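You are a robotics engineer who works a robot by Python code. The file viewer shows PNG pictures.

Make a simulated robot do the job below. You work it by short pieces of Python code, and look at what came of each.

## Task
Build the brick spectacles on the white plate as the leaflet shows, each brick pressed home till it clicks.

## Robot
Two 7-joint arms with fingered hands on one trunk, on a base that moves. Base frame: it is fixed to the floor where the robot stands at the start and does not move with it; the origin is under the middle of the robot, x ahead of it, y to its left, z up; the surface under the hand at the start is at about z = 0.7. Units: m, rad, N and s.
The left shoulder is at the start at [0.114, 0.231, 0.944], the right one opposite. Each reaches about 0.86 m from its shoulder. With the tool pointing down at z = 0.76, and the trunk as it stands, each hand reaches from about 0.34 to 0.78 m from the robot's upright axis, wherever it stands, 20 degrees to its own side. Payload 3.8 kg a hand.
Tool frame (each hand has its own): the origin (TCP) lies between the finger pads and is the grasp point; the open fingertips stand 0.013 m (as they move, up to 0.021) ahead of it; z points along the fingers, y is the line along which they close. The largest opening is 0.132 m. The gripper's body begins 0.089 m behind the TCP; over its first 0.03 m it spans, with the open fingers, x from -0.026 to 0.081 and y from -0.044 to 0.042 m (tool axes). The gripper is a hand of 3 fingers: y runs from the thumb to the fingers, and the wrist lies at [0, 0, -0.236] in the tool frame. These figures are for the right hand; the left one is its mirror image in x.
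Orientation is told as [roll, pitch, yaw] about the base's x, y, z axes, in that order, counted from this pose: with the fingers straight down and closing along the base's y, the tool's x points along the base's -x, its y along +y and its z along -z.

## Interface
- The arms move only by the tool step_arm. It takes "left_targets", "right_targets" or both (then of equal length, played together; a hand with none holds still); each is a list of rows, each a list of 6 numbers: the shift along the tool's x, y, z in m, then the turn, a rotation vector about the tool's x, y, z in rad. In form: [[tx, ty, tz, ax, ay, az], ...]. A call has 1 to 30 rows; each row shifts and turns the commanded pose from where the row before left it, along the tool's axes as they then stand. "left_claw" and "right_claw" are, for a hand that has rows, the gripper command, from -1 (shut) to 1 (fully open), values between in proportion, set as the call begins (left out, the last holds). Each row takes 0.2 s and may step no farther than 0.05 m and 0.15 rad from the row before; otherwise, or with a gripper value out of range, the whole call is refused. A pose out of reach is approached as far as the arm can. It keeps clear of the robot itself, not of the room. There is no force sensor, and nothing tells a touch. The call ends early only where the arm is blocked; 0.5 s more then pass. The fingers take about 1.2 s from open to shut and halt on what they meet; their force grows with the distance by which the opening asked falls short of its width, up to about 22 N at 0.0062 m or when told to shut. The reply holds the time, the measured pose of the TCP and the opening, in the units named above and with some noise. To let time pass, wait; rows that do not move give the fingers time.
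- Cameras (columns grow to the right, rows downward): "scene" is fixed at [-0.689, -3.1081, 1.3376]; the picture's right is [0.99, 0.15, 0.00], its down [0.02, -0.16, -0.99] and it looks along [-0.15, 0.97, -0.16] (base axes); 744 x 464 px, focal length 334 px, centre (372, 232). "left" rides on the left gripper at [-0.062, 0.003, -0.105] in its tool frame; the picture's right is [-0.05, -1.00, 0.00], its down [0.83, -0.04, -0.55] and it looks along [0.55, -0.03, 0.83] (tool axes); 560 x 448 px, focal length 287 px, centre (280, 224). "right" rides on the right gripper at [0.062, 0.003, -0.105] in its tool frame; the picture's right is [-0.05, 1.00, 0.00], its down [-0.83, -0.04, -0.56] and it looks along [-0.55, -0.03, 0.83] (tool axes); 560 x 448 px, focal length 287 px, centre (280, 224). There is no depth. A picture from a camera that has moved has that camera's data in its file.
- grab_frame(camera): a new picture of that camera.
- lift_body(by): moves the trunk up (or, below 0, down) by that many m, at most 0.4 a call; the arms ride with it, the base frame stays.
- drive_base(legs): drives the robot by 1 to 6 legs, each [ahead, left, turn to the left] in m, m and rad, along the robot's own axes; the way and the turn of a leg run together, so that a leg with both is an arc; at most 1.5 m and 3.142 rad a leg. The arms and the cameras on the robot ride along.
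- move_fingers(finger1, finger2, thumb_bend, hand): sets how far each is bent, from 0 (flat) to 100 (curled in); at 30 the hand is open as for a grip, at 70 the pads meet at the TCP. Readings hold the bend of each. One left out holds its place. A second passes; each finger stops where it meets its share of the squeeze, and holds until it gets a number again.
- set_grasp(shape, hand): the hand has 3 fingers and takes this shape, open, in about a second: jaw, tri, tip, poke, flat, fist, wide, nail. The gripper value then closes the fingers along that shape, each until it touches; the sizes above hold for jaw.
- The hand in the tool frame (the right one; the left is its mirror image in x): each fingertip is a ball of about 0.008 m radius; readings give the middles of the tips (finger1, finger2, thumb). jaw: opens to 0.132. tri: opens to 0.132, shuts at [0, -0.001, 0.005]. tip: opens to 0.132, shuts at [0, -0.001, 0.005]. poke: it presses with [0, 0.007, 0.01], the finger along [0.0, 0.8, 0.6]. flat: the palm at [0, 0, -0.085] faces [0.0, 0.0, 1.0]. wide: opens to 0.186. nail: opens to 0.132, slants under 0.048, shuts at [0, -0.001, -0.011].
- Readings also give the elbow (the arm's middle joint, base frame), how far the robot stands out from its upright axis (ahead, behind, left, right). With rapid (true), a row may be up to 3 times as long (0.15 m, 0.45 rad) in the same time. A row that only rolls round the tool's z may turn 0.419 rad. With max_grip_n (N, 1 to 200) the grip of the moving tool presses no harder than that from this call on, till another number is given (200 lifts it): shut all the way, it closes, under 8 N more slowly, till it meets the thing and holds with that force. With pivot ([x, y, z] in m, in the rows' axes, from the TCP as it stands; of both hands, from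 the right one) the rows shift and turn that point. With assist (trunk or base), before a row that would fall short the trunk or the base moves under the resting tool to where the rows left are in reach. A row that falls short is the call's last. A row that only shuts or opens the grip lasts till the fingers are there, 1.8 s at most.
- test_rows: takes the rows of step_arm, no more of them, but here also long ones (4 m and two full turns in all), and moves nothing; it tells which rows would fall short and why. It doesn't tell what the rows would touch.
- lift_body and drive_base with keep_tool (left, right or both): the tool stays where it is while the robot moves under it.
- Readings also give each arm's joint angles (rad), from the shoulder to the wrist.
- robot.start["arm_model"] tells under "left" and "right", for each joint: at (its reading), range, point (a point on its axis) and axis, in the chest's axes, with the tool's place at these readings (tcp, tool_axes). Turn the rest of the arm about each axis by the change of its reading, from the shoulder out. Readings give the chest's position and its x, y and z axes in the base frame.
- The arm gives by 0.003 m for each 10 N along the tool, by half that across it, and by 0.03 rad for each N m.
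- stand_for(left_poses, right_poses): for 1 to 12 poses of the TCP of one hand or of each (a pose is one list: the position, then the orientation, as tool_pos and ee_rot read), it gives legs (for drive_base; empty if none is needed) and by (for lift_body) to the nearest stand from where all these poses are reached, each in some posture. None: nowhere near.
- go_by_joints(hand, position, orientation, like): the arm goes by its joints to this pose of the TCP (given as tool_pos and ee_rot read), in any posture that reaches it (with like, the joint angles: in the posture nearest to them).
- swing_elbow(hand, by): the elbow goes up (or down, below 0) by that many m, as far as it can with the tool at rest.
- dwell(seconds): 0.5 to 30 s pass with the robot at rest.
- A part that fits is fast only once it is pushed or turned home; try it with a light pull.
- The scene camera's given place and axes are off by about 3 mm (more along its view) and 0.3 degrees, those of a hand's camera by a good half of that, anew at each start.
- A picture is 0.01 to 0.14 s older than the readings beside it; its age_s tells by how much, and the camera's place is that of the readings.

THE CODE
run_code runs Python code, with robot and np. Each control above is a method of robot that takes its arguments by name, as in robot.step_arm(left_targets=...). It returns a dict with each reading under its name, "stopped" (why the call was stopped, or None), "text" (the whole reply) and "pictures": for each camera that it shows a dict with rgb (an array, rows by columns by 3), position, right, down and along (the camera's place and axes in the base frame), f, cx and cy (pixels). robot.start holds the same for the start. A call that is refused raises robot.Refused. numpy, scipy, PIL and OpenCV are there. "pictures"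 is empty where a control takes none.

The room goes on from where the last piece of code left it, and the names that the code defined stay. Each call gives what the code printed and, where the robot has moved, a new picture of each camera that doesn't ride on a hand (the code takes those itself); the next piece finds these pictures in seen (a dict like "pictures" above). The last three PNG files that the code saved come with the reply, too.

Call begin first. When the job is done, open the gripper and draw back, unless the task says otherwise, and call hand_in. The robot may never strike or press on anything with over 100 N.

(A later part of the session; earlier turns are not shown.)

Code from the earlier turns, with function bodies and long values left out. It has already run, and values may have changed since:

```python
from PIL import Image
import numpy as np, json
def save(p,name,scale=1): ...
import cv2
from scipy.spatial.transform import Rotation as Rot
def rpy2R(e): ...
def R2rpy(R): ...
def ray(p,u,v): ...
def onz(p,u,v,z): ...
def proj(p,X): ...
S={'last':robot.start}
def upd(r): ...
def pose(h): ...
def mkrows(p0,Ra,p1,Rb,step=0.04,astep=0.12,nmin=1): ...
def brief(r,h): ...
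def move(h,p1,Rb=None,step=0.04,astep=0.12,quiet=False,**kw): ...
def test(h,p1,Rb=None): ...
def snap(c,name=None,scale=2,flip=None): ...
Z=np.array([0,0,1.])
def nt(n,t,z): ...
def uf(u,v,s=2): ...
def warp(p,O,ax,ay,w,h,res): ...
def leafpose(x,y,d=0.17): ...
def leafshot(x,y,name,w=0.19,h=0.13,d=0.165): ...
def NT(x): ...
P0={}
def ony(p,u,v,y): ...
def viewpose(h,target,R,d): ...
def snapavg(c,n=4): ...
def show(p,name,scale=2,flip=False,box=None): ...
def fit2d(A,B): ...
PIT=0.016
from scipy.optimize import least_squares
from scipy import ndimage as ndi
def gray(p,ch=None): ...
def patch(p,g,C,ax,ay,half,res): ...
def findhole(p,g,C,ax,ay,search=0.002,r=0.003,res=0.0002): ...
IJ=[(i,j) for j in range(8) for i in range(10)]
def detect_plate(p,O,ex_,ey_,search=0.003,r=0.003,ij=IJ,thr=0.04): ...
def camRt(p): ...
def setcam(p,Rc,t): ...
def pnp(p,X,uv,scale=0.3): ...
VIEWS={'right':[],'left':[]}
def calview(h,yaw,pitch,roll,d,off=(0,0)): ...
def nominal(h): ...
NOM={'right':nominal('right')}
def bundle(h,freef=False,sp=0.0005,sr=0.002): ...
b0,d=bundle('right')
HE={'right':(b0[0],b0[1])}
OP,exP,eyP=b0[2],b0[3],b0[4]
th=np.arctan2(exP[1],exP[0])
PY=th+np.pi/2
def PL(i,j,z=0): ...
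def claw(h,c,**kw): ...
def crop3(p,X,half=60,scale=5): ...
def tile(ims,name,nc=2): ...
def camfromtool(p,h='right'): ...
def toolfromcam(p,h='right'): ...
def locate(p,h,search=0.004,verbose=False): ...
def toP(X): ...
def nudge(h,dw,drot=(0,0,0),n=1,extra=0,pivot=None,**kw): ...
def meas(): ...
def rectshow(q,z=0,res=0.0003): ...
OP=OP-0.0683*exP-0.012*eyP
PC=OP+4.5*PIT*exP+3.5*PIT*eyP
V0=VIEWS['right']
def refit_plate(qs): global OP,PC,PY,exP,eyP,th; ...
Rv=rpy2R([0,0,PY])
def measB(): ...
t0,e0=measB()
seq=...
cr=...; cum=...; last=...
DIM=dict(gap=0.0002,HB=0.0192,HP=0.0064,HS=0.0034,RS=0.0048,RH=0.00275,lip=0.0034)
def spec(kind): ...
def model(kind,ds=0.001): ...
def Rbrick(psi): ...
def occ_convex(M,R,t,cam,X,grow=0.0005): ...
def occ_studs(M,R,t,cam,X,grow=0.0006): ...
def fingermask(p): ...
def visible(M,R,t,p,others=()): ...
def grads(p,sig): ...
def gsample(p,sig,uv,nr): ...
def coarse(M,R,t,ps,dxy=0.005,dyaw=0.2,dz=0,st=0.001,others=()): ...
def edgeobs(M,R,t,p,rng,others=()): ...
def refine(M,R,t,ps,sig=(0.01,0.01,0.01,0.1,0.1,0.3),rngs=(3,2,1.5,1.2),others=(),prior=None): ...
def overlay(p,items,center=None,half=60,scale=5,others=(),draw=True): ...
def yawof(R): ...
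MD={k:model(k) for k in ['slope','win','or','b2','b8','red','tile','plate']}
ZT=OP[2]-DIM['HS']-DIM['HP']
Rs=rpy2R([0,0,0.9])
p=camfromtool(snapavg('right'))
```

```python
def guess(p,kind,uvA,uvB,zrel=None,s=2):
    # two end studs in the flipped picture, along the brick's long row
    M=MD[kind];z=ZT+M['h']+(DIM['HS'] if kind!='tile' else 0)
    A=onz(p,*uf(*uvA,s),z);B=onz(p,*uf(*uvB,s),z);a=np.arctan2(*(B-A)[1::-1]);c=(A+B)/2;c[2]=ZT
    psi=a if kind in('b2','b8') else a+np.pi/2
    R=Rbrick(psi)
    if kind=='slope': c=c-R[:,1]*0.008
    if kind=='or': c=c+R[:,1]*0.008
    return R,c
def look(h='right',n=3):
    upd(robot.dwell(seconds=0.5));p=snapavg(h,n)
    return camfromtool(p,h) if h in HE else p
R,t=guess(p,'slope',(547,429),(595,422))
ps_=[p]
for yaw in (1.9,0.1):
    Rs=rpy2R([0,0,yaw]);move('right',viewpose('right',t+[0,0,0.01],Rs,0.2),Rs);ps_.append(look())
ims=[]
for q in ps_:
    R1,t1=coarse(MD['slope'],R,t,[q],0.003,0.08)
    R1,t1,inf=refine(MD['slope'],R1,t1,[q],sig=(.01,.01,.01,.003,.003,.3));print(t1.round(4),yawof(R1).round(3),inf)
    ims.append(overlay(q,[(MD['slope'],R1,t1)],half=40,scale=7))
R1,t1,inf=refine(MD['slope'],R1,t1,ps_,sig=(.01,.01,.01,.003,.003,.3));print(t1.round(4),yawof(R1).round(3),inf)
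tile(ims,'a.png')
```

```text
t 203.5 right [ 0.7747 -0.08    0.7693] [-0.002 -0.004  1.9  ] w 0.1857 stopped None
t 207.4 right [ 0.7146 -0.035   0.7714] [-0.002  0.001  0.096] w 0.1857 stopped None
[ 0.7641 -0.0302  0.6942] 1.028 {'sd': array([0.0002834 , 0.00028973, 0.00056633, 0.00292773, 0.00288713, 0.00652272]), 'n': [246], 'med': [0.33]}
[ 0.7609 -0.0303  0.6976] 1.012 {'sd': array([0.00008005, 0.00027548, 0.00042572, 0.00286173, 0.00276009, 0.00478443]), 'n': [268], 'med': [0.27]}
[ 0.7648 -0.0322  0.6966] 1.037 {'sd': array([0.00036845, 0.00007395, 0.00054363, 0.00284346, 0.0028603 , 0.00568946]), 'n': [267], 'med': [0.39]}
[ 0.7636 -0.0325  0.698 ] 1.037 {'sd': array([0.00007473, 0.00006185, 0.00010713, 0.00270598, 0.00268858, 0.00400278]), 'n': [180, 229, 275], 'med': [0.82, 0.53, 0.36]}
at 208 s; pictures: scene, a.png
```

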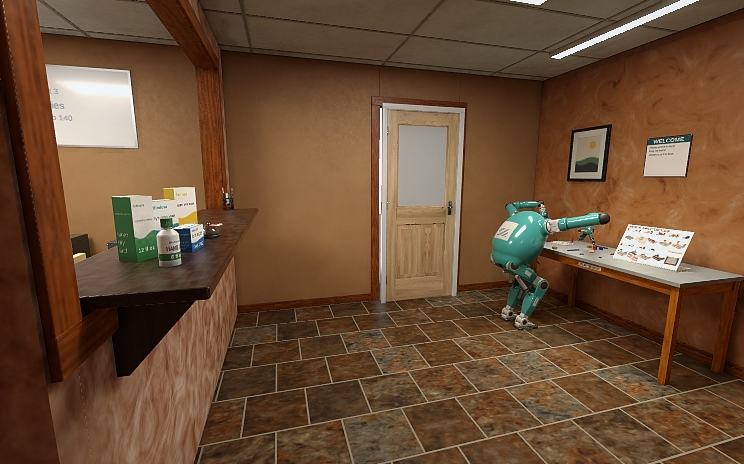

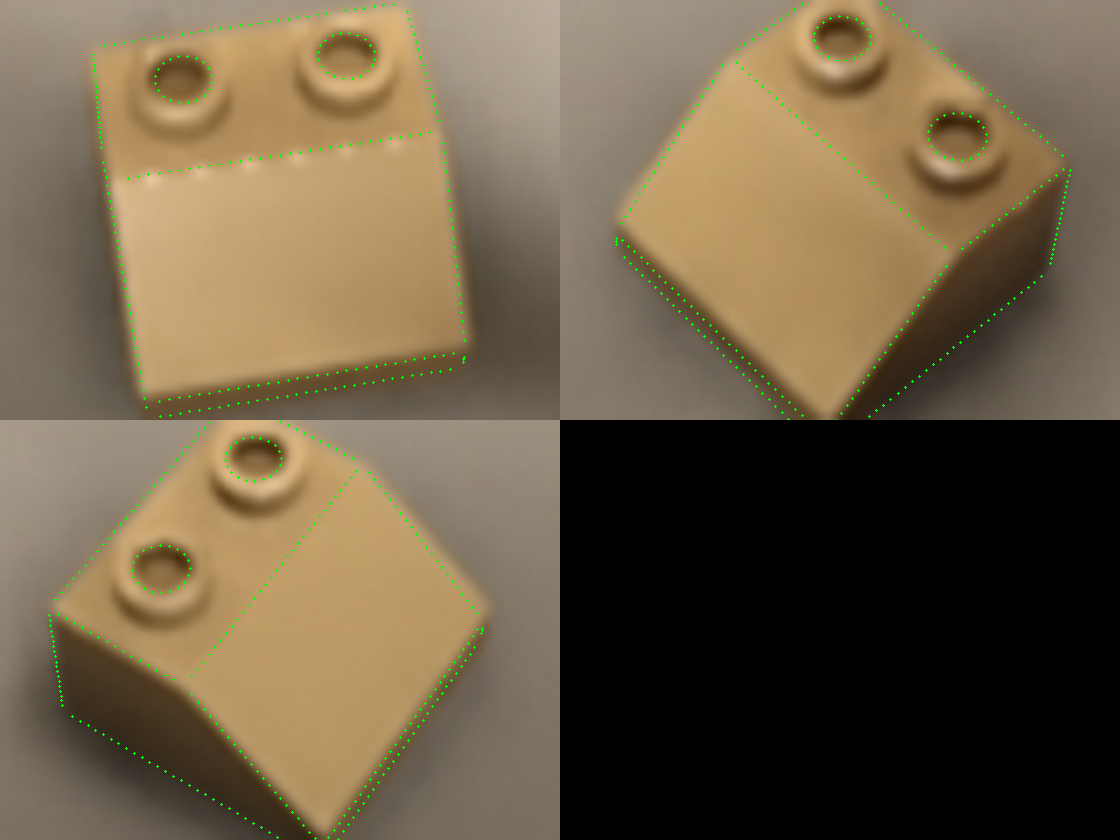

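```python
Q0=[]
for p in V0:
    D=p['D'];X=b0[2]+D[:,:1]*PIT*b0[3]+D[:,1:2]*PIT*b0[4]
    Q0.append(pnp(camfromtool(p),X,D[:,2:4])[0])
def fitdims(kind,R,t,ps,keys,sig,free_cam=False,iters=4,sel=None):
    base=dict(DIM)
    for it in range(iters):
        M=model(kind);O=[edgeobs(M,R,t,p,[2,1.5,1.2,1.2,1.2][it]) for p in ps]
        dP=[]
        for k in keys:
            DIM[k]+=1e-7;M2=model(kind);DIM[k]-=1e-7
            if M2['P'].shape!=M['P'].shape:
                DIM[k]-=1e-7;M2=model(kind);DIM[k]+=1e-7;dP.append((M['P']-M2['P'])/1e-7)
            else: dP.append((M2['P']-M['P'])/1e-7)
        nk=len(keys)
        def f(x):
            P=M['P']+sum(d*a for d,a in zip(dP,x[6:6+nk]));R2=Rot.from_rotvec(x[3:6]).as_matrix()@R;out=[x[:6]/np.array(sig)]
            for k,(p,(idx,uv,nr,w)) in enumerate(zip(ps,O)):
                d=x[6+nk+3*k:9+nk+3*k] if free_cam else 0
                e=((proj(p,P[idx]@R2.T+t+x[:3]+d)-uv)*nr).sum(1);c=0.3
                out.append(np.sign(e)*c*np.sqrt(np.log1p((e/c)**2))*np.sqrt(w)/0.6)
                if free_cam: out.append(d/0.001)
            return np.concatenate(out)
        s=least_squares(f,np.zeros(6+nk+(3*len(ps) if free_cam else 0)),x_scale='jac')
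        R=Rot.from_rotvec(s.x[3:6]).as_matrix()@R;t=t+s.x[:3]
        for k,a in zip(keys,s.x[6:]): DIM[k]+=a
    out={k:round(DIM[k]*1000,2) for k in keys};M=model(kind);DIM.update(base)
    print(kind,out,t.round(4),round(yawof(R),3),'top of studs',round(t[2]+M['h']+ (out.get('HS',DIM['HS']*1000))/1000,4),'med',np.median(np.abs(s.fun[6:]))*0.6)
    return M,R,t
Rp0=Rbrick(np.arctan2(b0[4][1],b0[4][0]));tp0=b0[2]+4.5*PIT*b0[3]+3.5*PIT*b0[4]-Z*(DIM['HS']+DIM['HP'])
M,R,t=fitdims('plate',Rp0,tp0,Q0,['gap','HS','HP','RH'],(.01,.01,.01,.01,.01,.01))
ims=[overlay(Q0[0],[(M,R,t)],center=b0[2],half=40,scale=7)]
def tablefit(kind,R,t,ps,dxy=0.005,dyaw=0.2):
    R,t=coarse(MD[kind],R,t,ps,dxy,dyaw)
    return refine(MD[kind],R,t,ps,sig=(.01,.01,.002,.002,.002,.3))
t=P0['or2'].copy();t[2]=ZT
Ro,to,inf=tablefit('or',Rbrick(0.3),t,Q0[:5],0.008,0.4);print(Ro,to,inf)
M,R,t=fitdims('or',Ro,to,Q0,['gap','HS','HB','RH'],(.01,.01,.01,.001,.001,.1))
ims.append(overlay(Q0[0],[(M,R,t)],half=40,scale=7))
M,R,t=fitdims('slope',R1,t1,ps_,['gap','HS','HB','lip'],(.01,.01,.01,.001,.001,.1),True)
tile(ims,'a.png')
```

```text
plate {'gap': np.float64(0.26), 'HS': np.float64(4.29), 'HP': np.float64(0.22), 'RH': np.float64(2.62)} [0.7103 0.2889 0.7045] 0.615 top of studs 0.709 med 0.1392243002508487
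[[ 0.12760192  0.99182148 -0.00281159]
 [-0.99182495  0.12760421  0.00065101]
 [ 0.00100445  0.00270553  0.99999584]] [0.83130825 0.16525531 0.69836174] {'sd': array([0.00010294, 0.00004383, 0.00011273, 0.00159603, 0.00178986, 0.00203664]), 'n': [284, 216, 183, 287, 242], 'med': [0.45, 0.36, 0.18, 0.35, 0.22]}
or {'gap': np.float64(1.02), 'HS': np.float64(4.94), 'HB': np.float64(18.3), 'RH': np.float64(2.36)} [0.8304 0.1656 0.699 ] 0.13 top of studs 0.7223 med 0.1529449648682327
slope {'gap': np.float64(0.57), 'HS': np.float64(3.88), 'HB': np.float64(20.17), 'lip': np.float64(6.48)} [ 0.7632 -0.0319  0.6964] 1.021 top of studs 0.7205 med 0.1659357404378778
at 208 s; pictures: a.png
```

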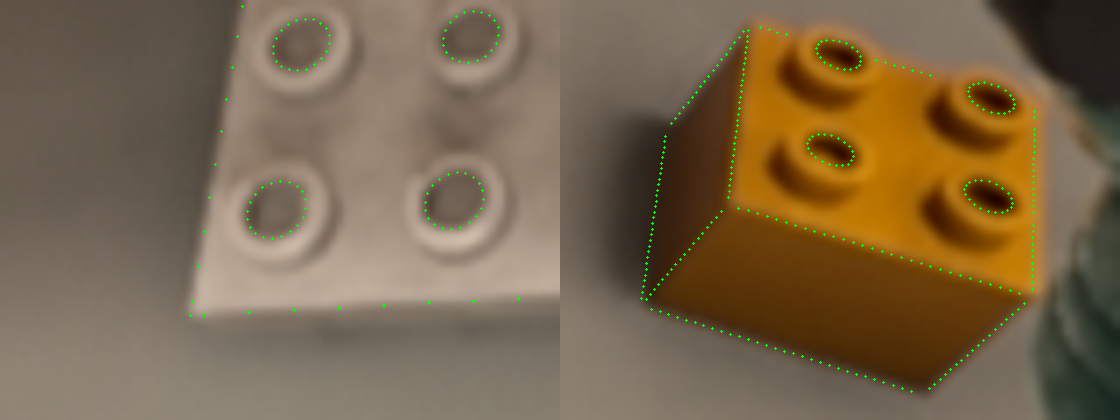

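```python
GAM=[1.0]
def grads(p,sig):
    key='g%.1f_%.1f'%(sig,GAM[0])
    if key not in p:
        a=np.asarray(p['rgb'],np.float32);g=GAM[0]
        L=(a/255)**g
        nrm=255/g*(ndi.gaussian_filter(L.mean(2),6)+0.003)**(1/g-1)
        p[key]=(ndi.gaussian_filter(L,(sig,sig,0),order=(0,1,0))*nrm[...,None].astype(np.float32),ndi.gaussian_filter(L,(sig,sig,0),order=(1,0,0))*nrm[...,None].astype(np.float32))
    return p[key]
DIM.update(HS=0.0045,lip=0.005,RH=0.0028)
for g in (1.0,1.6,2.2):
    GAM[0]=g;print('gamma',g)
    tp0=b0[2]+4.5*PIT*b0[3]+3.5*PIT*b0[4]-Z*(DIM['HS']+DIM['HP'])
    M,R,t=fitdims('plate',Rp0,tp0,Q0[::2],['gap','HS','RH'],(.01,.01,.01,.01,.01,.01))
    Mo,R_,t_=fitdims('or',Ro,to,Q0,['gap','HS','HB','RH'],(.01,.01,.01,.001,.001,.1))
    M,R,t=fitdims('slope',R1,t1,ps_,['gap','HS','HB','lip','RH'],(.01,.01,.01,.001,.001,.1),True)
```

```text
gamma 1.0
plate {'gap': np.float64(0.38), 'HS': np.float64(4.21), 'RH': np.float64(2.61)} [0.7103 0.2889 0.6984] 0.615 top of studs 0.709 med 0.1438629160089419
or {'gap': np.float64(1.02), 'HS': np.float64(4.94), 'HB': np.float64(18.3), 'RH': np.float64(2.36)} [0.8304 0.1656 0.699 ] 0.13 top of studs 0.7223 med 0.15301284252294395
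slope {'gap': np.float64(0.46), 'HS': np.float64(4.05), 'HB': np.float64(20.03), 'lip': np.float64(6.53), 'RH': np.float64(2.64)} [ 0.7633 -0.0319  0.6965] 1.02 top of studs 0.7205 med 0.16136153133309167
gamma 1.6
plate {'gap': np.float64(0.47), 'HS': np.float64(4.26), 'RH': np.float64(2.65)} [0.7103 0.2889 0.6984] 0.615 top of studs 0.709 med 0.13863427642575005
or {'gap': np.float64(0.76), 'HS': np.float64(4.64), 'HB': np.float64(18.66), 'RH': np.float64(2.44)} [0.8306 0.1655 0.6989] 0.13 top of studs 0.7222 med 0.1479178013972742
slope {'gap': np.float64(0.48), 'HS': np.float64(4.04), 'HB': np.float64(20.26), 'lip': np.float64(6.83), 'RH': np.float64(2.7)} [ 0.7633 -0.0319  0.6962] 1.021 top of studs 0.7205 med 0.16604900487106813
gamma 2.2
plate {'gap': np.float64(0.56), 'HS': np.float64(4.3), 'RH': np.float64(2.69)} [0.7103 0.2889 0.6984] 0.615 top of studs 0.7091 med 0.1345459681957864
or {'gap': np.float64(0.68), 'HS': np.float64(4.49), 'HB': np.float64(18.88), 'RH': np.float64(2.51)} [0.8306 0.1655 0.6988] 0.131 top of studs 0.7221 med 0.15206910547230104
slope {'gap': np.float64(0.31), 'HS': np.float64(4.17), 'HB': np.float64(19.85), 'lip': np.float64(7.16), 'RH': np.float64(2.78)} [ 0.7632 -0.0322  0.697 ] 1.023 top of studs 0.721 med 0.16668731287782046
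at 208 s; pictures: none, as the robot has not moved
```

```python
GAM[0]=2.2
DIM.update(gap=0.0004,HS=0.0043,lip=0.0064,RH=0.0027)
MD={k:model(k) for k in ['slope','win','or','b2','b8','red','tile','plate']}
ZP=OP[2]+0.0002-DIM['HS'];ZT=ZP-DIM['HP'];print(ZP,ZT)
e1=[];e2=[]
for p,q in zip(V0,Q0):
    pt,Rt=p['tool'];e1.append(camfromtool(p)['position']-q['position']);e2.append(p['position']+Rt@(HE['right'][0]-NOM['right'][0])-q['position'])
print(np.std(e1,0),np.std(e2,0),np.std((np.array(e1)+e2)/2,0))
CMD={};CN={}
def resetcmd(h): CMD[h]=pose(h);CN[h]=1
for h in('left','right'): resetcmd(h)
def send(h,rows,learn=True,**kw):
    r=upd(robot.step_arm(**{h+'_targets':[[float(x) for x in w] for w in rows]},**kw))
    p,R=CMD[h]
    for w in rows: p=p+R@np.array(w[:3]);R=R@Rot.from_rotvec(w[3:]).as_matrix()
    CMD[h]=(p,R)
    if r['stopped']: print('STOPPED',r['stopped']);resetcmd(h)
    return r
def learn(h):
    p,R=CMD[h];pm,Rm=pose(h);CN[h]+=1;a=max(1/CN[h],0.08)
    if np.linalg.norm(pm-p)>0.005: print('cmd off',(pm-p).round(4));resetcmd(h);return
    CMD[h]=(p+a*(pm-p),Rot.from_rotvec(a*Rot.from_matrix(Rm@R.T).as_rotvec()).as_matrix()@R)
def move(h,p1,Rb=None,step=0.04,astep=0.12,quiet=True,free=True,**kw):
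    p0,Ra=CMD[h]
    if Rb is None: Rb=Ra
    rows=mkrows(p0,Ra,np.array(p1,float),Rb,step,astep)+[[0]*6]
    while rows:
        r=send(h,rows[:30],**kw); rows=rows[30:]
        if r['stopped']: break
    if free and not r['stopped']: learn(h)
    if not quiet or r['stopped']: brief(r,h)
    return r
def rel(h,d,drot=(0,0,0),**kw):
    p,R=CMD[h];return move(h,p+np.array(d),Rot.from_rotvec(drot).as_matrix()@R,**kw)
def grip(h,w,force=None,n=2):
    kw={h+'_claw':float(np.clip(w/0.132*2-1,-1,1))}
    if force: kw['max_grip_n']=force
    r=send(h,[[0]*6],**kw)
    r=upd(robot.dwell(seconds=0.5*n))
    return r
def camfromtool(p,h='right'):
    pt,Rt=p['tool'];tc,Rc=HE[h]
    if 'pos0' not in p: p['pos0']=np.array(p['position'])
    return setcam(p,Rt@Rc,(pt+Rt@tc+p['pos0']+Rt@(tc-NOM[h][0]))/2)
def mm(x): return np.round(np.asarray(x)*1000,1)
def aimpick(kind,R,t,hyaw,off,hz,iters=3,tol=0.0006,dxy=0.003):
    # hand yaw = brick yaw + hyaw ; TCP at brick-frame offset off, hz over the table
    for it in range(iters):
        q=look()
        R,t=coarse(MD[kind],R,np.array([t[0],t[1],ZT]),[q],dxy if it==0 else 0.002,0.08 if it==0 else 0.04)
        R,t,inf=refine(MD[kind],R,t,[q],sig=(.01,.01,.0003,.001,.001,.3))
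        tt,Rt=toolfromcam(q);want=t+R@np.array([off[0],off[1],0])+Z*hz
        d=want-tt;dy=(yawof(R)+hyaw-R2rpy(Rt)[2]+np.pi)%(2*np.pi)-np.pi
        print('brick',t.round(4),round(yawof(R),3),inf['n'],inf['med'],'err tool axes',mm(Rt.T@d),'yaw',round(dy,3),'tilt',mm(R2rpy(Rt)[:2]))
        if (np.abs(Rt.T@d)<[tol,tol*1.5,tol*1.5]).all() and abs(dy)<0.012 or it==iters-1: break
        move('right',CMD['right'][0]+d*(1 if it==0 else 0.7),rpy2R([0,0,R2rpy(CMD['right'][1])[2]+dy]),step=0.01)
    return R,t,q
Rb,tb=R1,np.array([t1[0],t1[1],ZT])
Rh=rpy2R([0,0,yawof(Rb)])
move('right',tb+Z*0.08,Rh)
upd(robot.set_grasp(shape='jaw',hand='right'));grip('right',0.05)
move('right',tb+Z*0.045,Rh)
Rb,tb,q=aimpick('slope',Rb,tb,0,(0,0.0015),0.045)
move('right',CMD['right'][0]-Z*0.0265,step=0.01)
Rb,tb,q=aimpick('slope',Rb,tb,0,(0,0.0015),0.0185)
overlay(q,[(MD['slope'],Rb,tb)],half=120,scale=4).save('a.png')
```

```text
0.7045874219498784 0.6981874219498785
[0.00062407 0.00074545 0.00082186] [0.00084727 0.00063163 0.00064967] [0.00061076 0.00033091 0.00057667]
brick [ 0.7624 -0.0319  0.6979] 1.021 [239] [0.14] err tool axes [-1.9  0.1 -1.1] yaw -0.015 tilt [ 1. -2.]
brick [ 0.763  -0.0315  0.698 ] 1.02 [238] [0.13] err tool axes [-0.2 -0.1 -0. ] yaw 0.001 tilt [ 2. -3.]
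brick [ 0.7631 -0.0324  0.6982] 1.023 [231] [0.13] err tool axes [-0.2 -0.   0.9] yaw 0.003 tilt [ 1. -3.]
brick [ 0.763  -0.0324  0.6984] 1.022 [232] [0.15] err tool axes [-0.3 -0.   0.1] yaw 0.002 tilt [ 1. -3.]
at 219 s; pictures: scene, a.png
```

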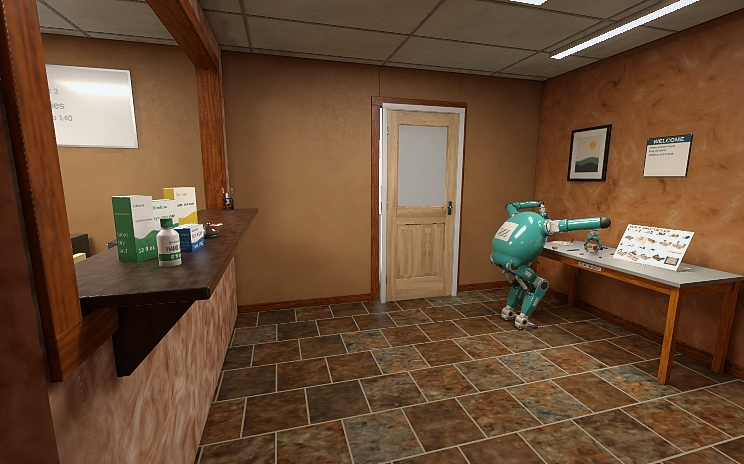

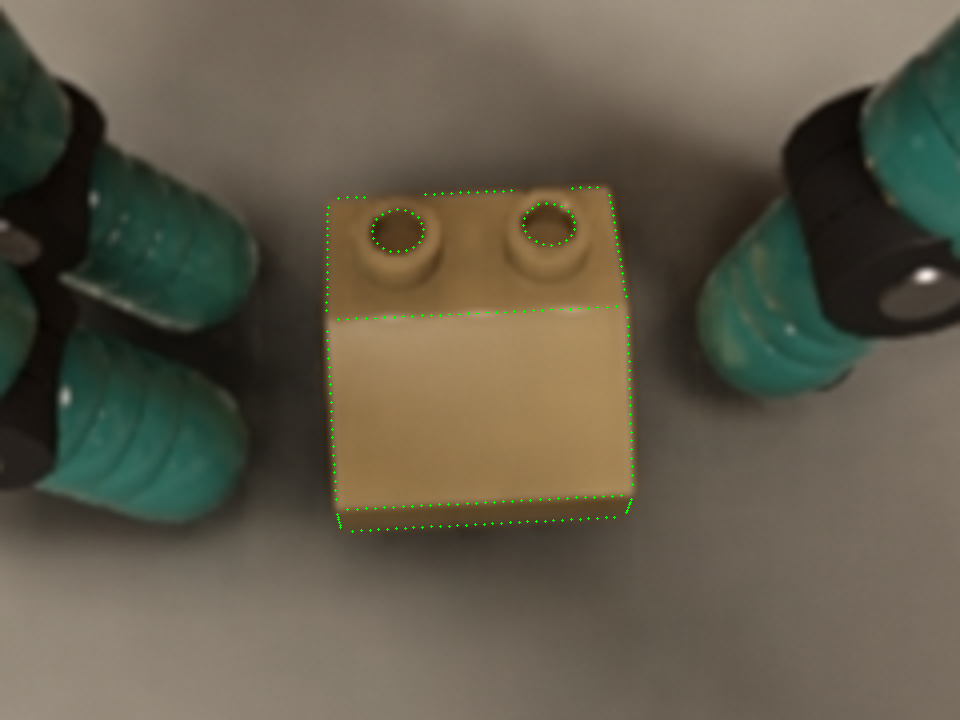

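```python
HB={}
def sethand(kind,R,t,q):
    tt,Rt=toolfromcam(q);HB.update(kind=kind,R=Rt.T@R,t=Rt.T@(t-tt))
def inhand(q,sig=(.003,.003,.003,.05,.05,.05),co=0,ps=(),others=(),verbose=True,rngs=(3,2,1.5,1.2)):
    tt,Rt=toolfromcam(q);R=Rt@HB['R'];t=tt+Rt@HB['t'];M=MD[HB['kind']]
    if co: R,t=coarse(M,R,t,[q],co,0.08)
    R,t,inf=refine(M,R,t,[q]+list(ps),sig=sig,others=others,rngs=rngs)
    sethand(HB['kind'],R,t,q)
    if verbose: print('in hand',mm(HB['t']),'tilt',mm(R[:,2]@Rt)[:2],'yaw',round((yawof(R)-R2rpy(Rt)[2]+np.pi)%(2*np.pi)-np.pi,3),inf['n'],inf['med'],'sd',(inf['sd']*1000).round(2))
    return R,t
sethand('slope',Rb,tb,q);print(mm(HB['t']))
r=grip('right',0,force=7,n=3);print(r['right_width'],r['right_fingertips'])
q=look();R,t=inhand(q,co=0.002);ims=[overlay(q,[(MD['slope'],R,t)],half=80,scale=3.5)]
r=grip('right',0,force=15,n=2);print(r['right_width'],r['right_fingertips'])
q=look();R,t=inhand(q)
rel('right',Z*0.02,step=0.008)
q=look();R,t=inhand(q);ims.append(overlay(q,[(MD['slope'],R,t)],half=80,scale=3.5))
tile(ims,'a.png')
```

```text
[ 1.3 -0.  18.6]
0.0271 [[0.0127, 0.0226, 0.0053], [-0.0125, 0.0235, 0.0051], [0.0001, -0.021, 0.0041]]
in hand [ 1.4  0.6 18.4] tilt [-16.6  35.6] yaw -0.005 [193] [0.12] sd [ 0.17  0.12  0.19  8.79 10.94  7.09]
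0.0265 [[0.0123, 0.022, 0.0039], [-0.0118, 0.0216, 0.0059], [0.0001, -0.021, 0.0041]]
in hand [ 1.4  0.3 18.3] tilt [-18.4  36. ] yaw -0.01 [188] [0.12] sd [ 0.18  0.12  0.19  8.98 11.61  7.25]
in hand [ 1.5  0.5 18.2] tilt [-25.6  19. ] yaw 0.0 [185] [0.13] sd [ 0.16  0.11  0.19  8.67 10.66  6.92]
at 226 s; pictures: scene, a.png
```

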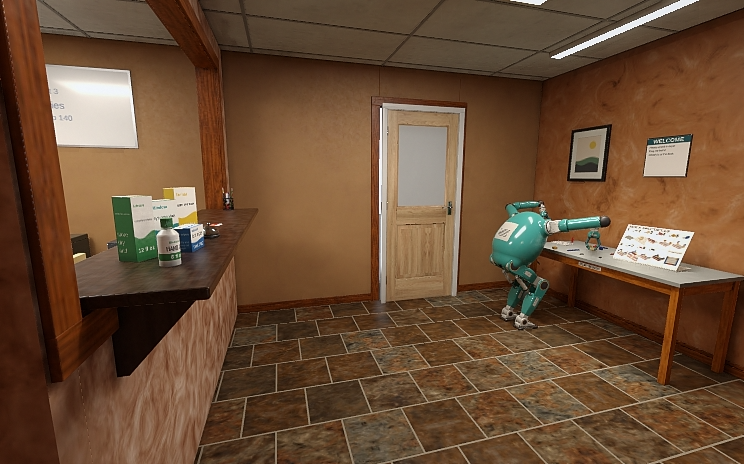

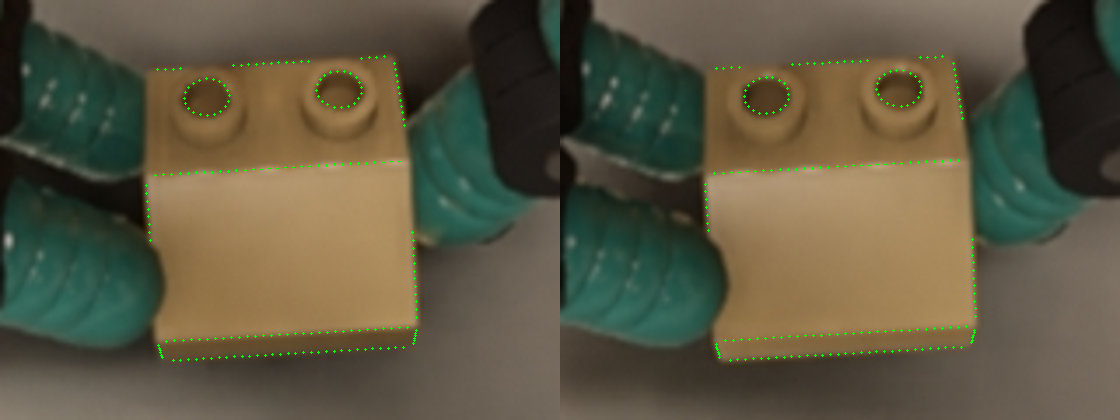

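```python
PLACED=[]
def PB(i,j,z=0): return np.array([*(OP+i*PIT*exP+j*PIT*eyP)[:2],ZP+z])
def locate(p,h,search=0.004,verbose=False,q0=None):
    q=p
    if q0 is not None: q=setcam(p,*camRt(q0))
    X=np.array([PL(i,j) for i,j in IJ]);occ=np.zeros(len(X),bool)
    items=list(PLACED)
    if HB.get('kind') and 'cur' in HB: items.append((MD[HB['kind']],*HB['cur']))
    for M2,R2,t2 in items: occ|=occ_convex(M2,R2,t2,q['position'],X,grow=0.0035)|occ_studs(M2,R2,t2,q['position'],X,grow=0.003)
    fm=ndi.binary_dilation(fingermask(p),iterations=3);uv=np.clip(proj(q,X).astype(int),0,[559,447]);occ|=fm[uv[:,1],uv[:,0]]
    ij=[k for k,o in zip(IJ,occ) if not o]
    for s in (search,0.0012):
        D=detect_plate(q,OP,exP,eyP,search=s,r=0.0028,ij=ij,thr=0.08)
        X=OP+D[:,:1]*PIT*exP+D[:,1:2]*PIT*eyP
        q,res,x=pnp(q,X,D[:,2:4],1.0);q,res,x=pnp(q,X,D[:,2:4],0.2)
    q['D']=D;q['res']=res;q['nin']=int((np.linalg.norm(res,axis=1)<0.4).sum())
    q['shift']=q['position']-p['position']
    if verbose or q['nin']<0.6*len(ij) or q['nin']<12: print(h,'studs',len(ij),len(D),'in',q['nin'],'med',np.median(np.abs(res)).round(3),'shift',mm(q['shift']))
    return q
def leftto(target,az=np.pi/2,pitch=0.45,d=0.27):
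    R=Rot.from_euler('z',PY+az).as_matrix()@rpy2R([0,pitch,0])
    q=viewpose('left',target,R,d);move('left',q,R,quiet=False)
def both(verbose=False,useleft=True):
    upd(robot.dwell(seconds=0.5))
    pr=camfromtool(snapavg('right',3))
    if HB.get('kind'):
        tt,Rt=toolfromcam(pr);HB['cur']=(Rt@HB['R'],tt+Rt@HB['t'])
    qr=locate(pr,'right',verbose=verbose)
    ql=locate(snapavg('left',3),'left',search=0.006,verbose=verbose) if useleft else None
    return qr,ql
def perr(R,t,tgt,psi=None):
    d=t-tgt;Rp=Rbrick(PY if psi is None else psi);rv=Rot.from_matrix(R@Rp.T).as_rotvec()
    return np.array([d@exP,d@eyP,d[2]]),np.array([rv@exP,rv@eyP,rv[2]])
def handfor(tgt,Rb=None):
    Rb=Rbrick(PY) if Rb is None else Rb
    Rt=Rb@HB['R'].T;return tgt-Rt@HB['t'],Rt
TG=PB(4.5,0.5)
rel('right',Z*0.07)
leftto(PB(4.5,2.5,0.01))
Rt=rpy2R([0,0,PY]);move('right',TG+Z*0.10,Rt)
move('right',TG+Z*0.015-Rt@HB['t'],Rt,step=0.02)
qr,ql=both(True)
R,t=inhand(qr);print('right only',[mm(x) for x in perr(R,t,TG)])
R,t=inhand(qr,ps=[ql]);print('both',[mm(x) for x in perr(R,t,TG)])
tile([overlay(qr,[(MD['slope'],R,t)],half=90,scale=3),overlay(ql,[(MD['slope'],R,t)],half=45,scale=6)],'a.png')
show(ql,'b.png',1.5,True)
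```

```text
t 227.5 left [0.5689 0.431  0.7836] [0.    0.457 2.191] w 0.1854 stopped None
right studs 46 42 in 41 med 0.054 shift [ 0.4 -0.2 -0.5]
left studs 65 63 in 61 med 0.054 shift [-2.   2.9 -0.8]
in hand [ 1.   0.2 18.5] tilt [-19.2  11.9] yaw -0.004 [185] [0.25] sd [ 0.17  0.16  0.22 11.76 10.08  8.13]
right only [array([-0. ,  2.7, 11.9]), array([-21. , -12.8,  -3.3])]
in hand [ 1.2  0.6 17.9] tilt [-12.9 -14.4] yaw 0.01 [182, 44] [0.3, 0.46] sd [0.1  0.13 0.16 8.53 8.95 6.2 ]
both [array([-0.4,  2.5, 12.5]), array([-14.7,  13.5,  10.4])]
at 232 s; pictures: scene, a.png, b.png
```

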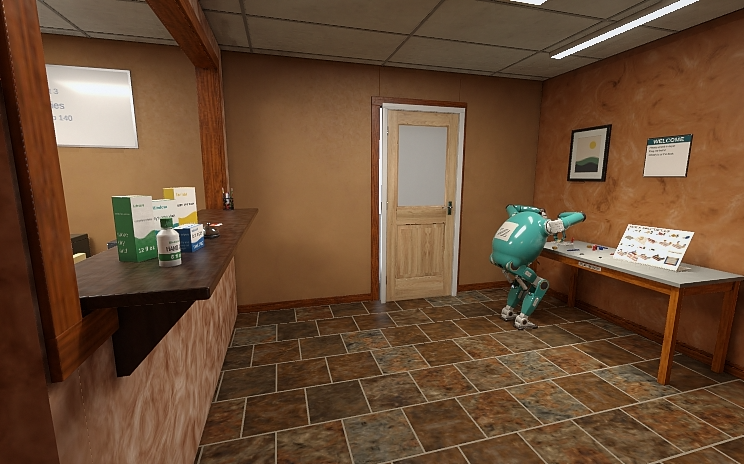

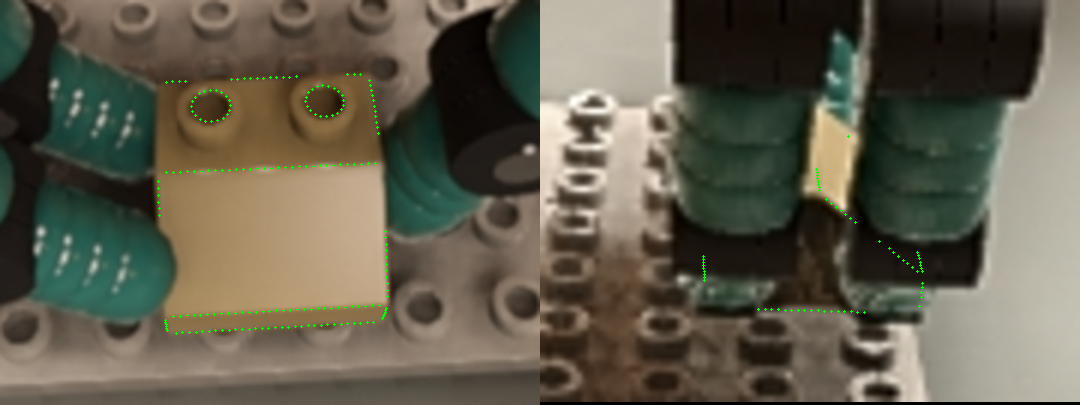

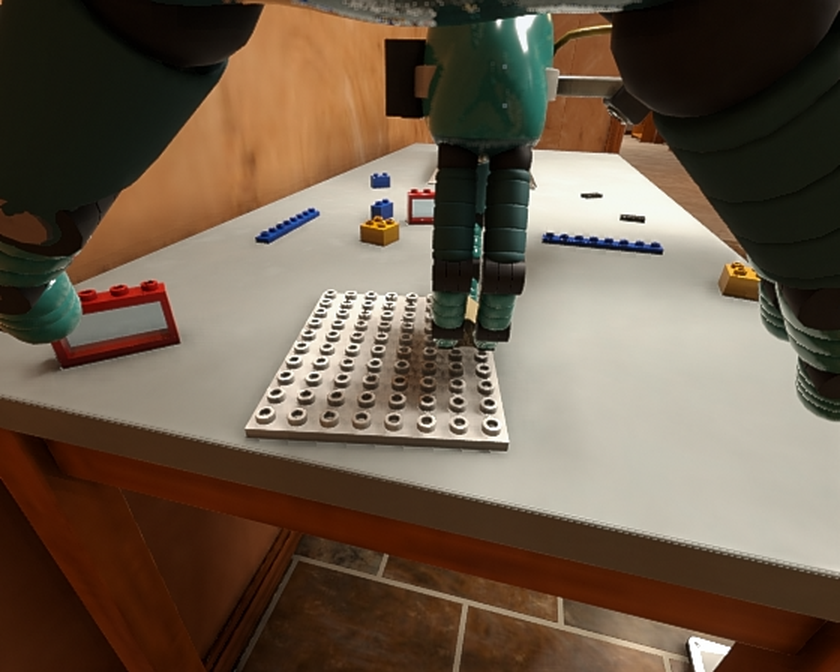

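```python
def seeR(n=3):
    upd(robot.dwell(seconds=0.5))
    pr=camfromtool(snapavg('right',n))
    if HB.get('kind'):
        tt,Rt=toolfromcam(pr);HB['cur']=(Rt@HB['R'],tt+Rt@HB['t'])
    return locate(pr,'right')
def held(q):
    tt,Rt=toolfromcam(q);return Rt@HB['R'],tt+Rt@HB['t']
def P2W(v): return v[0]*exP+v[1]*eyP+v[2]*Z
def align(tgt,h,tol=0.00035,rtol=(0.012,0.012,0.006),iters=12,psi=None,off=(0,0),ztol=0.0008):
    for it in range(iters):
        q=seeR();R,t=held(q);e,r=perr(R,t,tgt,psi);e=e-[off[0],off[1],h]
        print(it,'err',mm(e),'rot',mm(r),'studs',q['nin'],'cmd-cam',mm(CMD['right'][0]-toolfromcam(q)[0]))
        okr=(np.abs(r)<rtol)
        if (np.abs(e[:2])<tol).all() and abs(e[2])<ztol and okr.all(): return q,True
        if it==iters-1: break
        g=np.where(np.abs(e)>0.0012,1.0,0.6);d=-e*g*(np.abs(e)>[tol*.6,tol*.6,ztol*.7]);dr=P2W(-r*np.where(np.abs(r)>0.012,1,0.7)*(~okr))
        arm=toolfromcam(q)[0]-t
        rel('right',P2W(d)+np.cross(dr,arm),dr,step=0.01,free=False)
    return q,False
# in-hand pose as measured over the plain table, with half of the uncertain tilt
print(mm(HB['t']))
HB['t']=np.array([1.35,0.35,18.3])/1000
HB['R']=Rot.from_rotvec([0.012,0.018,0]).as_matrix().T@(rpy2R([0,0,0]).T@Rbrick(0))
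print(HB['R'].round(3), mm(HB['R'][:,2]))
R,t=inhand(qr,sig=(.0005,.0005,.0003,.01,.01,.01),rngs=(1.5,1.2))
print(mm(HB['R'][:,2]))
q,ok=align(TG,0.007)
R,t=held(q);overlay(q,[(MD['slope'],R,t)],half=120,scale=4).save('a.png')
```

```text
[ 1.2  0.6 17.9]
[[-0.    -1.     0.018]
 [-1.    -0.    -0.012]
 [ 0.012 -0.018 -1.   ]] [  18.   -12.  -999.8]
in hand [ 0.8  0.5 18.3] tilt [ 4.2 -4.6] yaw 0.003 [183] [0.27] sd [0.11 0.1  0.18 6.83 6.49 5.03]
[    4.2    -4.6 -1000. ]
0 err [-0.3  2.9  5.2] rot [2.5 3.6 3.4] studs 41 cmd-cam [-1.5 -1.4  2.5]
1 err [-0.3 -0.5  1. ] rot [1.9 3.4 3.2] studs 39 cmd-cam [-1.1 -1.3  1.5]
2 err [ 0.2  0.4 -0. ] rot [2.4 3.9 3.6] studs 39 cmd-cam [-1.7 -1.3  2. ]
3 err [ 0.4 -0.6  0.3] rot [2.  3.5 2.9] studs 42 cmd-cam [-1.3 -0.7  1.6]
4 err [ 0.7 -0.1  0.6] rot [1.8 3.5 3.2] studs 40 cmd-cam [-1.7 -0.4  1.3]
5 err [-0.2  0.4  0.6] rot [1.7 2.9 2.7] studs 39 cmd-cam [-1.8 -1.1  0.9]
6 err [-0.2  0.4  0.6] rot [1.8 3.  2.7] studs 39 cmd-cam [-1.9 -1.3  0.6]
7 err [ 0.3 -1.  -0.4] rot [1.8 3.9 3.2] studs 42 cmd-cam [-1.2 -0.3  1.3]
8 err [-0.1  0.4  0.4] rot [2.2 2.8 2.9] studs 40 cmd-cam [-1.7 -1.   0.4]
9 err [-0.1  0.4  0.4] rot [2.2 2.7 2.8] studs 40 cmd-cam [-1.8 -1.1  0.5]
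10 err [-0.1  0.4  0.4] rot [2.2 2.8 2.9] studs 40 cmd-cam [-2.  -1.2  0.4]
11 err [ 0.1 -0.7  0.3] rot [1.9 3.3 2.9] studs 42 cmd-cam [-1.5 -0.6  0.6]
at 244 s; pictures: scene, a.png
```

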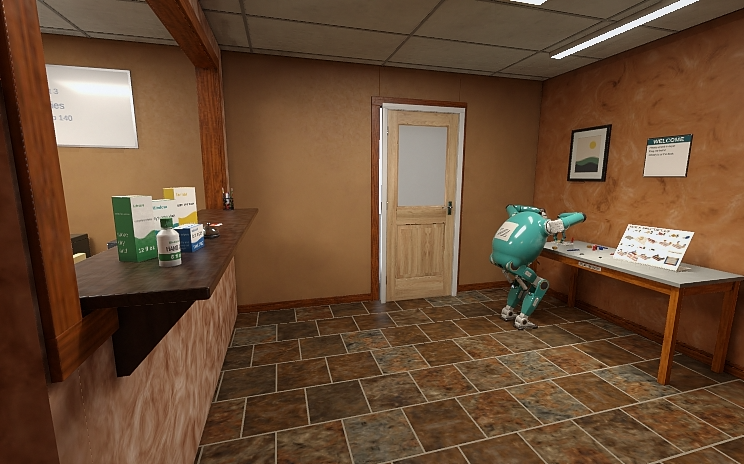

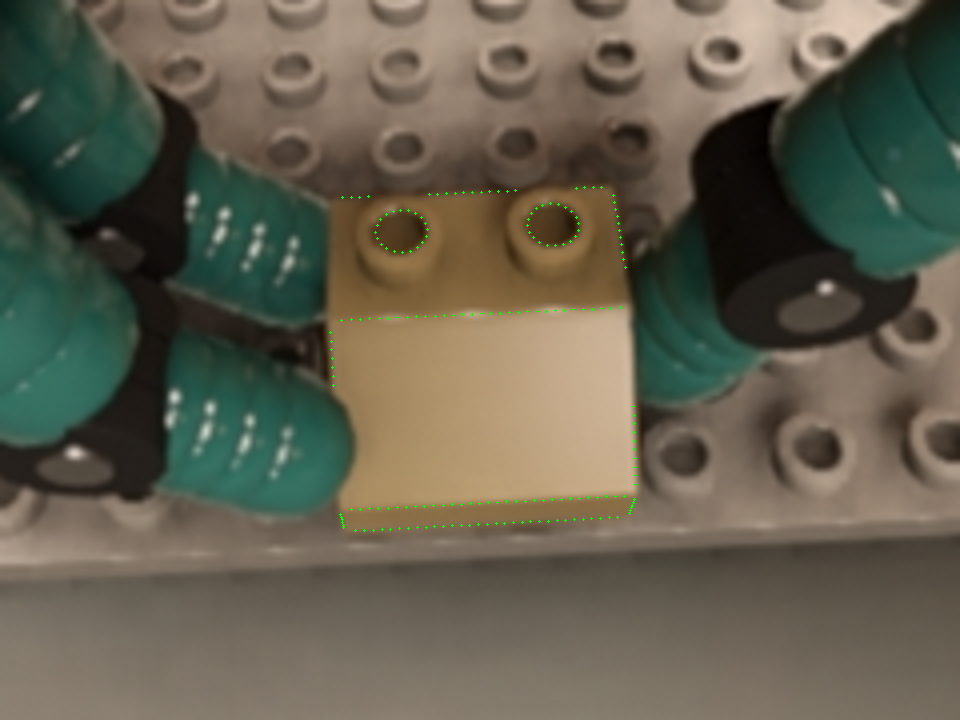

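```python
def status(tgt,psi=None,tag='',sig=(.001,.001,.001,.02,.02,.02),others=None,q=None):
    if q is None: q=seeR()
    Rr,tr=held(q);e0,_=perr(Rr,tr,tgt,psi)
    R,t,inf=refine(MD[HB['kind']],Rr,tr,[q],sig=sig,rngs=(2.5,1.5,1.2),others=PLACED if others is None else others)
    e,r=perr(R,t,tgt,psi);d=CMD['right'][0]-toolfromcam(q)[0]
    print(tag,'hand',mm(e0),'brick',mm(e),'rot',mm(r),inf['med'],'cmd-cam',mm([d@exP,d@eyP,d[2]]),'plate',mm(q['shift']),'w',S['last']['right_width'])
    return q,R,t,e,r
rel('right',P2W([0,0.0003,-0.001]),free=False);status(TG)
for k in range(7):
    rel('right',-Z*0.001,free=False);q,R,t,e,r=status(TG,tag=k)
overlay(q,[(MD['slope'],R,t)],half=120,scale=4).save('a.png')
```

```text
hand [ 0.1 -0.7  6.2] brick [ 0.2 -0.6  6. ] rot [-4.8 -1.3  4.9] [0.15] cmd-cam [-0.5 -1.2  0.6] plate [-0.8 -1.   1. ] w 0.0271
0 hand [0.5 0.2 5.2] brick [ 0.6 -0.   5.2] rot [-19.2   0.6   2.4] [0.2] cmd-cam [-0.8 -2.1  0.6] plate [ 0.3 -0.  -0.2] w 0.0271
1 hand [0.5 0.1 4.1] brick [0.6 0.1 4. ] rot [-8.   1.8  4. ] [0.16] cmd-cam [-0.8 -2.1  0.7] plate [-0.1 -0.6  0. ] w 0.0271
2 hand [0.4 0.2 3.2] brick [0.5 0.3 3. ] rot [3.  2.8 4.2] [0.2] cmd-cam [-0.8 -2.1  0.7] plate [-0.5 -0.8 -0.2] w 0.0271
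3 hand [-0.1  0.8  2.4] brick [-0.   0.7  2.5] rot [-10.    1.2   0.6] [0.16] cmd-cam [-0.2 -2.8  0.4] plate [ 0.8  1.6 -1. ] w 0.0272
4 hand [-0.1  0.8  2.2] brick [0.  0.8 2.4] rot [-9.  -2.2 -0.6] [0.17] cmd-cam [-0.2 -2.7 -0.4] plate [ 0.8  1.6 -1. ] w 0.0268
5 hand [-0.2  0.8  2. ] brick [0.  0.8 2.2] rot [-9.4 -2.7 -0.1] [0.17] cmd-cam [-0.1 -2.7 -1.1] plate [ 1.   1.7 -0.9] w 0.0268
6 hand [-0.2  0.9  1.9] brick [0.1 0.9 2.1] rot [-8.7 -4.9 -0.6] [0.18] cmd-cam [-0.1 -2.8 -2.1] plate [1.1 0.5 0.6] w 0.0268
at 252 s; pictures: scene, a.png
```

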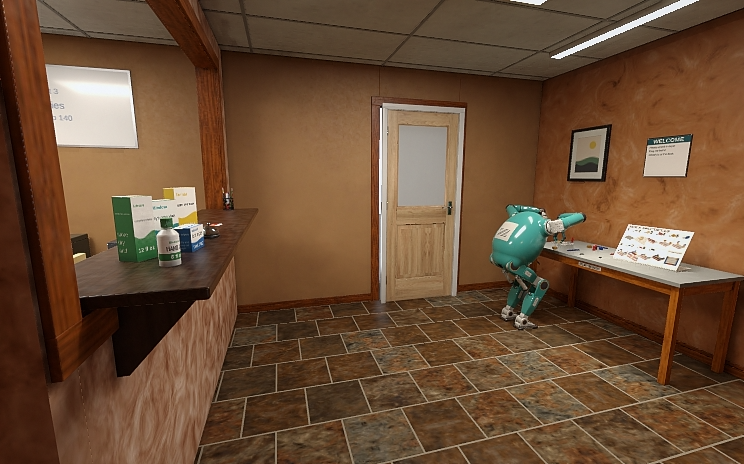

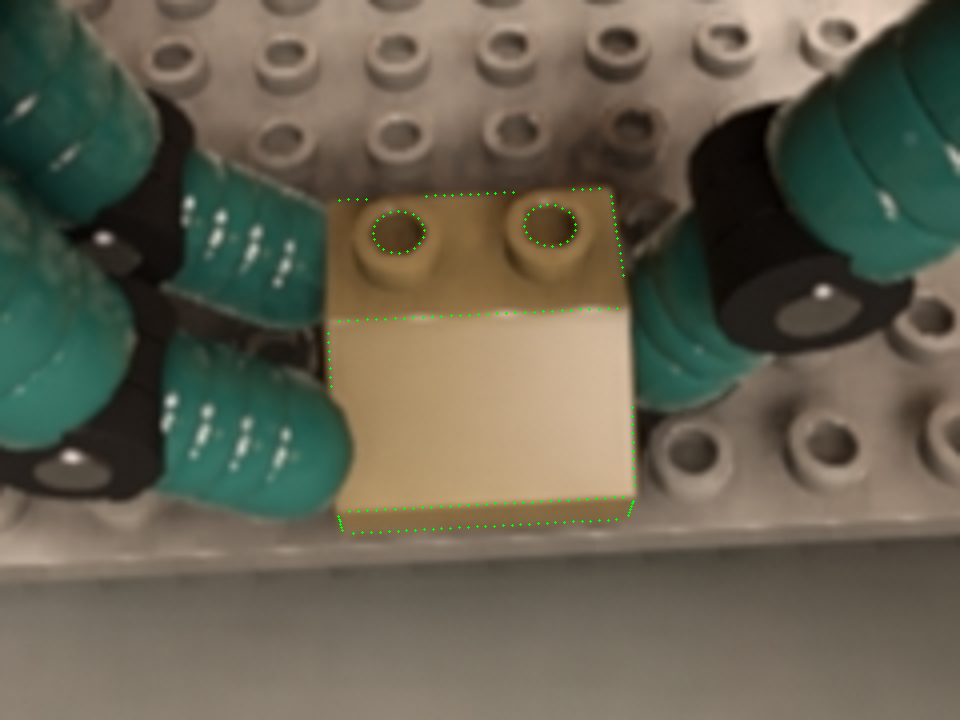

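```python
grip('right',0,force=22,n=1)
for k in range(5):
    rel('right',-Z*0.001,free=False);q,R,t,e,r=status(TG,tag=k)
    if e[2]<0.0005: break
overlay(q,[(MD['slope'],R,t)],half=120,scale=4).save('a.png')
```

```text
0 hand [-0.2  0.9  1.7] brick [0.1 0.8 2.1] rot [-10.3  -2.3  -1.3] [0.17] cmd-cam [-0.1 -2.8 -2.9] plate [1.1 0.5 0.7] w 0.027
1 hand [-0.2  0.9  1.8] brick [0.1 0.8 2.1] rot [-10.5  -4.2  -1.6] [0.18] cmd-cam [-0.1 -2.8 -3.9] plate [ 1.4  0.6 -0. ] w 0.027
2 hand [-0.2  0.9  1.7] brick [0.1 0.8 2.1] rot [-10.8  -4.1  -0.9] [0.18] cmd-cam [-0.1 -2.8 -4.9] plate [1.3 0.6 0. ] w 0.027
3 hand [-0.1  0.9  1.6] brick [0.1 0.9 2.2] rot [-6.2 -1.3 -0.9] [0.17] cmd-cam [-0.2 -2.7 -5.8] plate [ 1.   0.6 -0.6] w 0.0272
4 hand [-0.1  0.9  1.5] brick [0.1 0.8 2.1] rot [-6.4 -3.5 -1.6] [0.2] cmd-cam [-0.1 -2.8 -6.7] plate [ 1.5  0.9 -0.1] w 0.0272
at 259 s; pictures: scene, a.png
```

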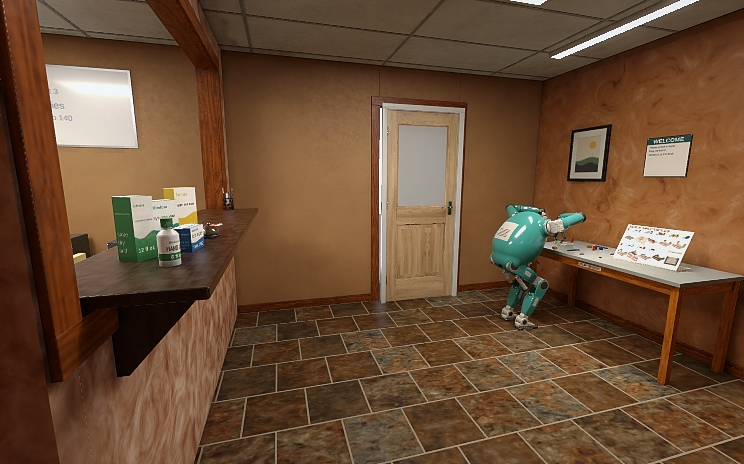

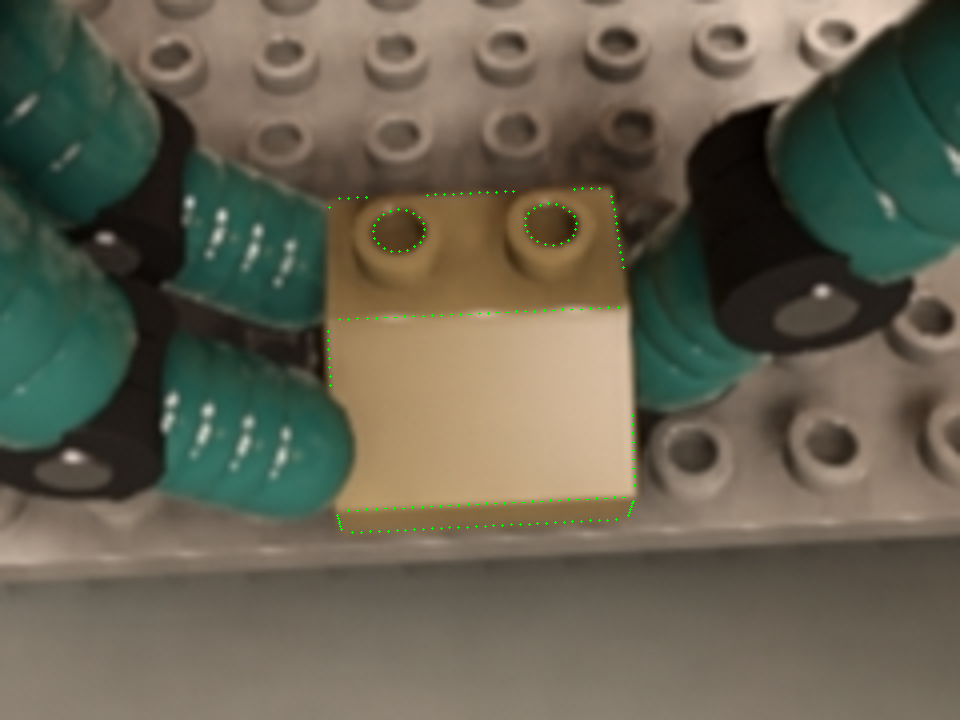

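```python
rel('right',Z*0.006,free=False,step=0.003);status(TG)
grip('right',0.05)
rel('right',Z*0.05,step=0.02,free=False)
HB['kind']=None
def check(kind,tgt,psi=None,z0=0.001,verbose=True,useleft=True,name='a.png',half=(70,35),sig=(.002,.002,.003,.05,.05,.03),pics=None):
    M=MD[kind];R=Rbrick(PY if psi is None else psi);t=tgt+Z*z0
    PLACED.append((M,R,t))
    try: qr,ql=pics or both(useleft=useleft)
    finally: PLACED.pop()
    oth=[o for o in PLACED if np.linalg.norm(o[2]-tgt)>0.003]
    ps=[qr,ql] if useleft else [qr]
    for nm,pp in ([('R',[qr]),('L',[ql])] if useleft else [])+[('all',ps)]:
        R1,t1,inf=refine(M,R,t,pp,sig=sig,others=oth,rngs=(4,3,2,1.5,1.2));e,r=perr(R1,t1,tgt,psi)
        print(nm,'err',mm(e),'rot',mm(r),inf['n'],inf['med'],'sd',(inf['sd']*1000).round(1))
    if name: tile([overlay(q,[(M,R1,t1)],half=h,scale=280/h,others=oth) for q,h in zip(ps,half)]+[overlay(q,[(M,R1,t1)],half=h,scale=280/h,draw=False) for q,h in zip(ps,half)],name,len(ps))
    return R1,t1,e,r
check('slope',TG,z0=0.003);
```

```text
hand [-0.2  0.9  1.8] brick [0.1 0.9 2. ] rot [-6.1 -4.2 -1.3] [0.17] cmd-cam [-0.1 -2.8 -0.9] plate [0.8 0.9 0.1] w 0.0269
R err [-0.1  0.3  2.4] rot [-17.    2.4   3.5] [241] [0.14] sd [ 0.2  0.1  0.3 11.   9.8  6.3]
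L err [-0.7 -1.7  4. ] rot [-10.2 -49.  -28.8] [157] [0.33] sd [ 0.6  1.1  0.7 13.4 11.6 10.6]
all err [-0.3  0.3  2.7] rot [-12.7  13.1   8.7] [242, 184] [0.15, 0.47] sd [0.1 0.1 0.1 7.3 7.2 4.6]
at 264 s; pictures: scene, a.png
```

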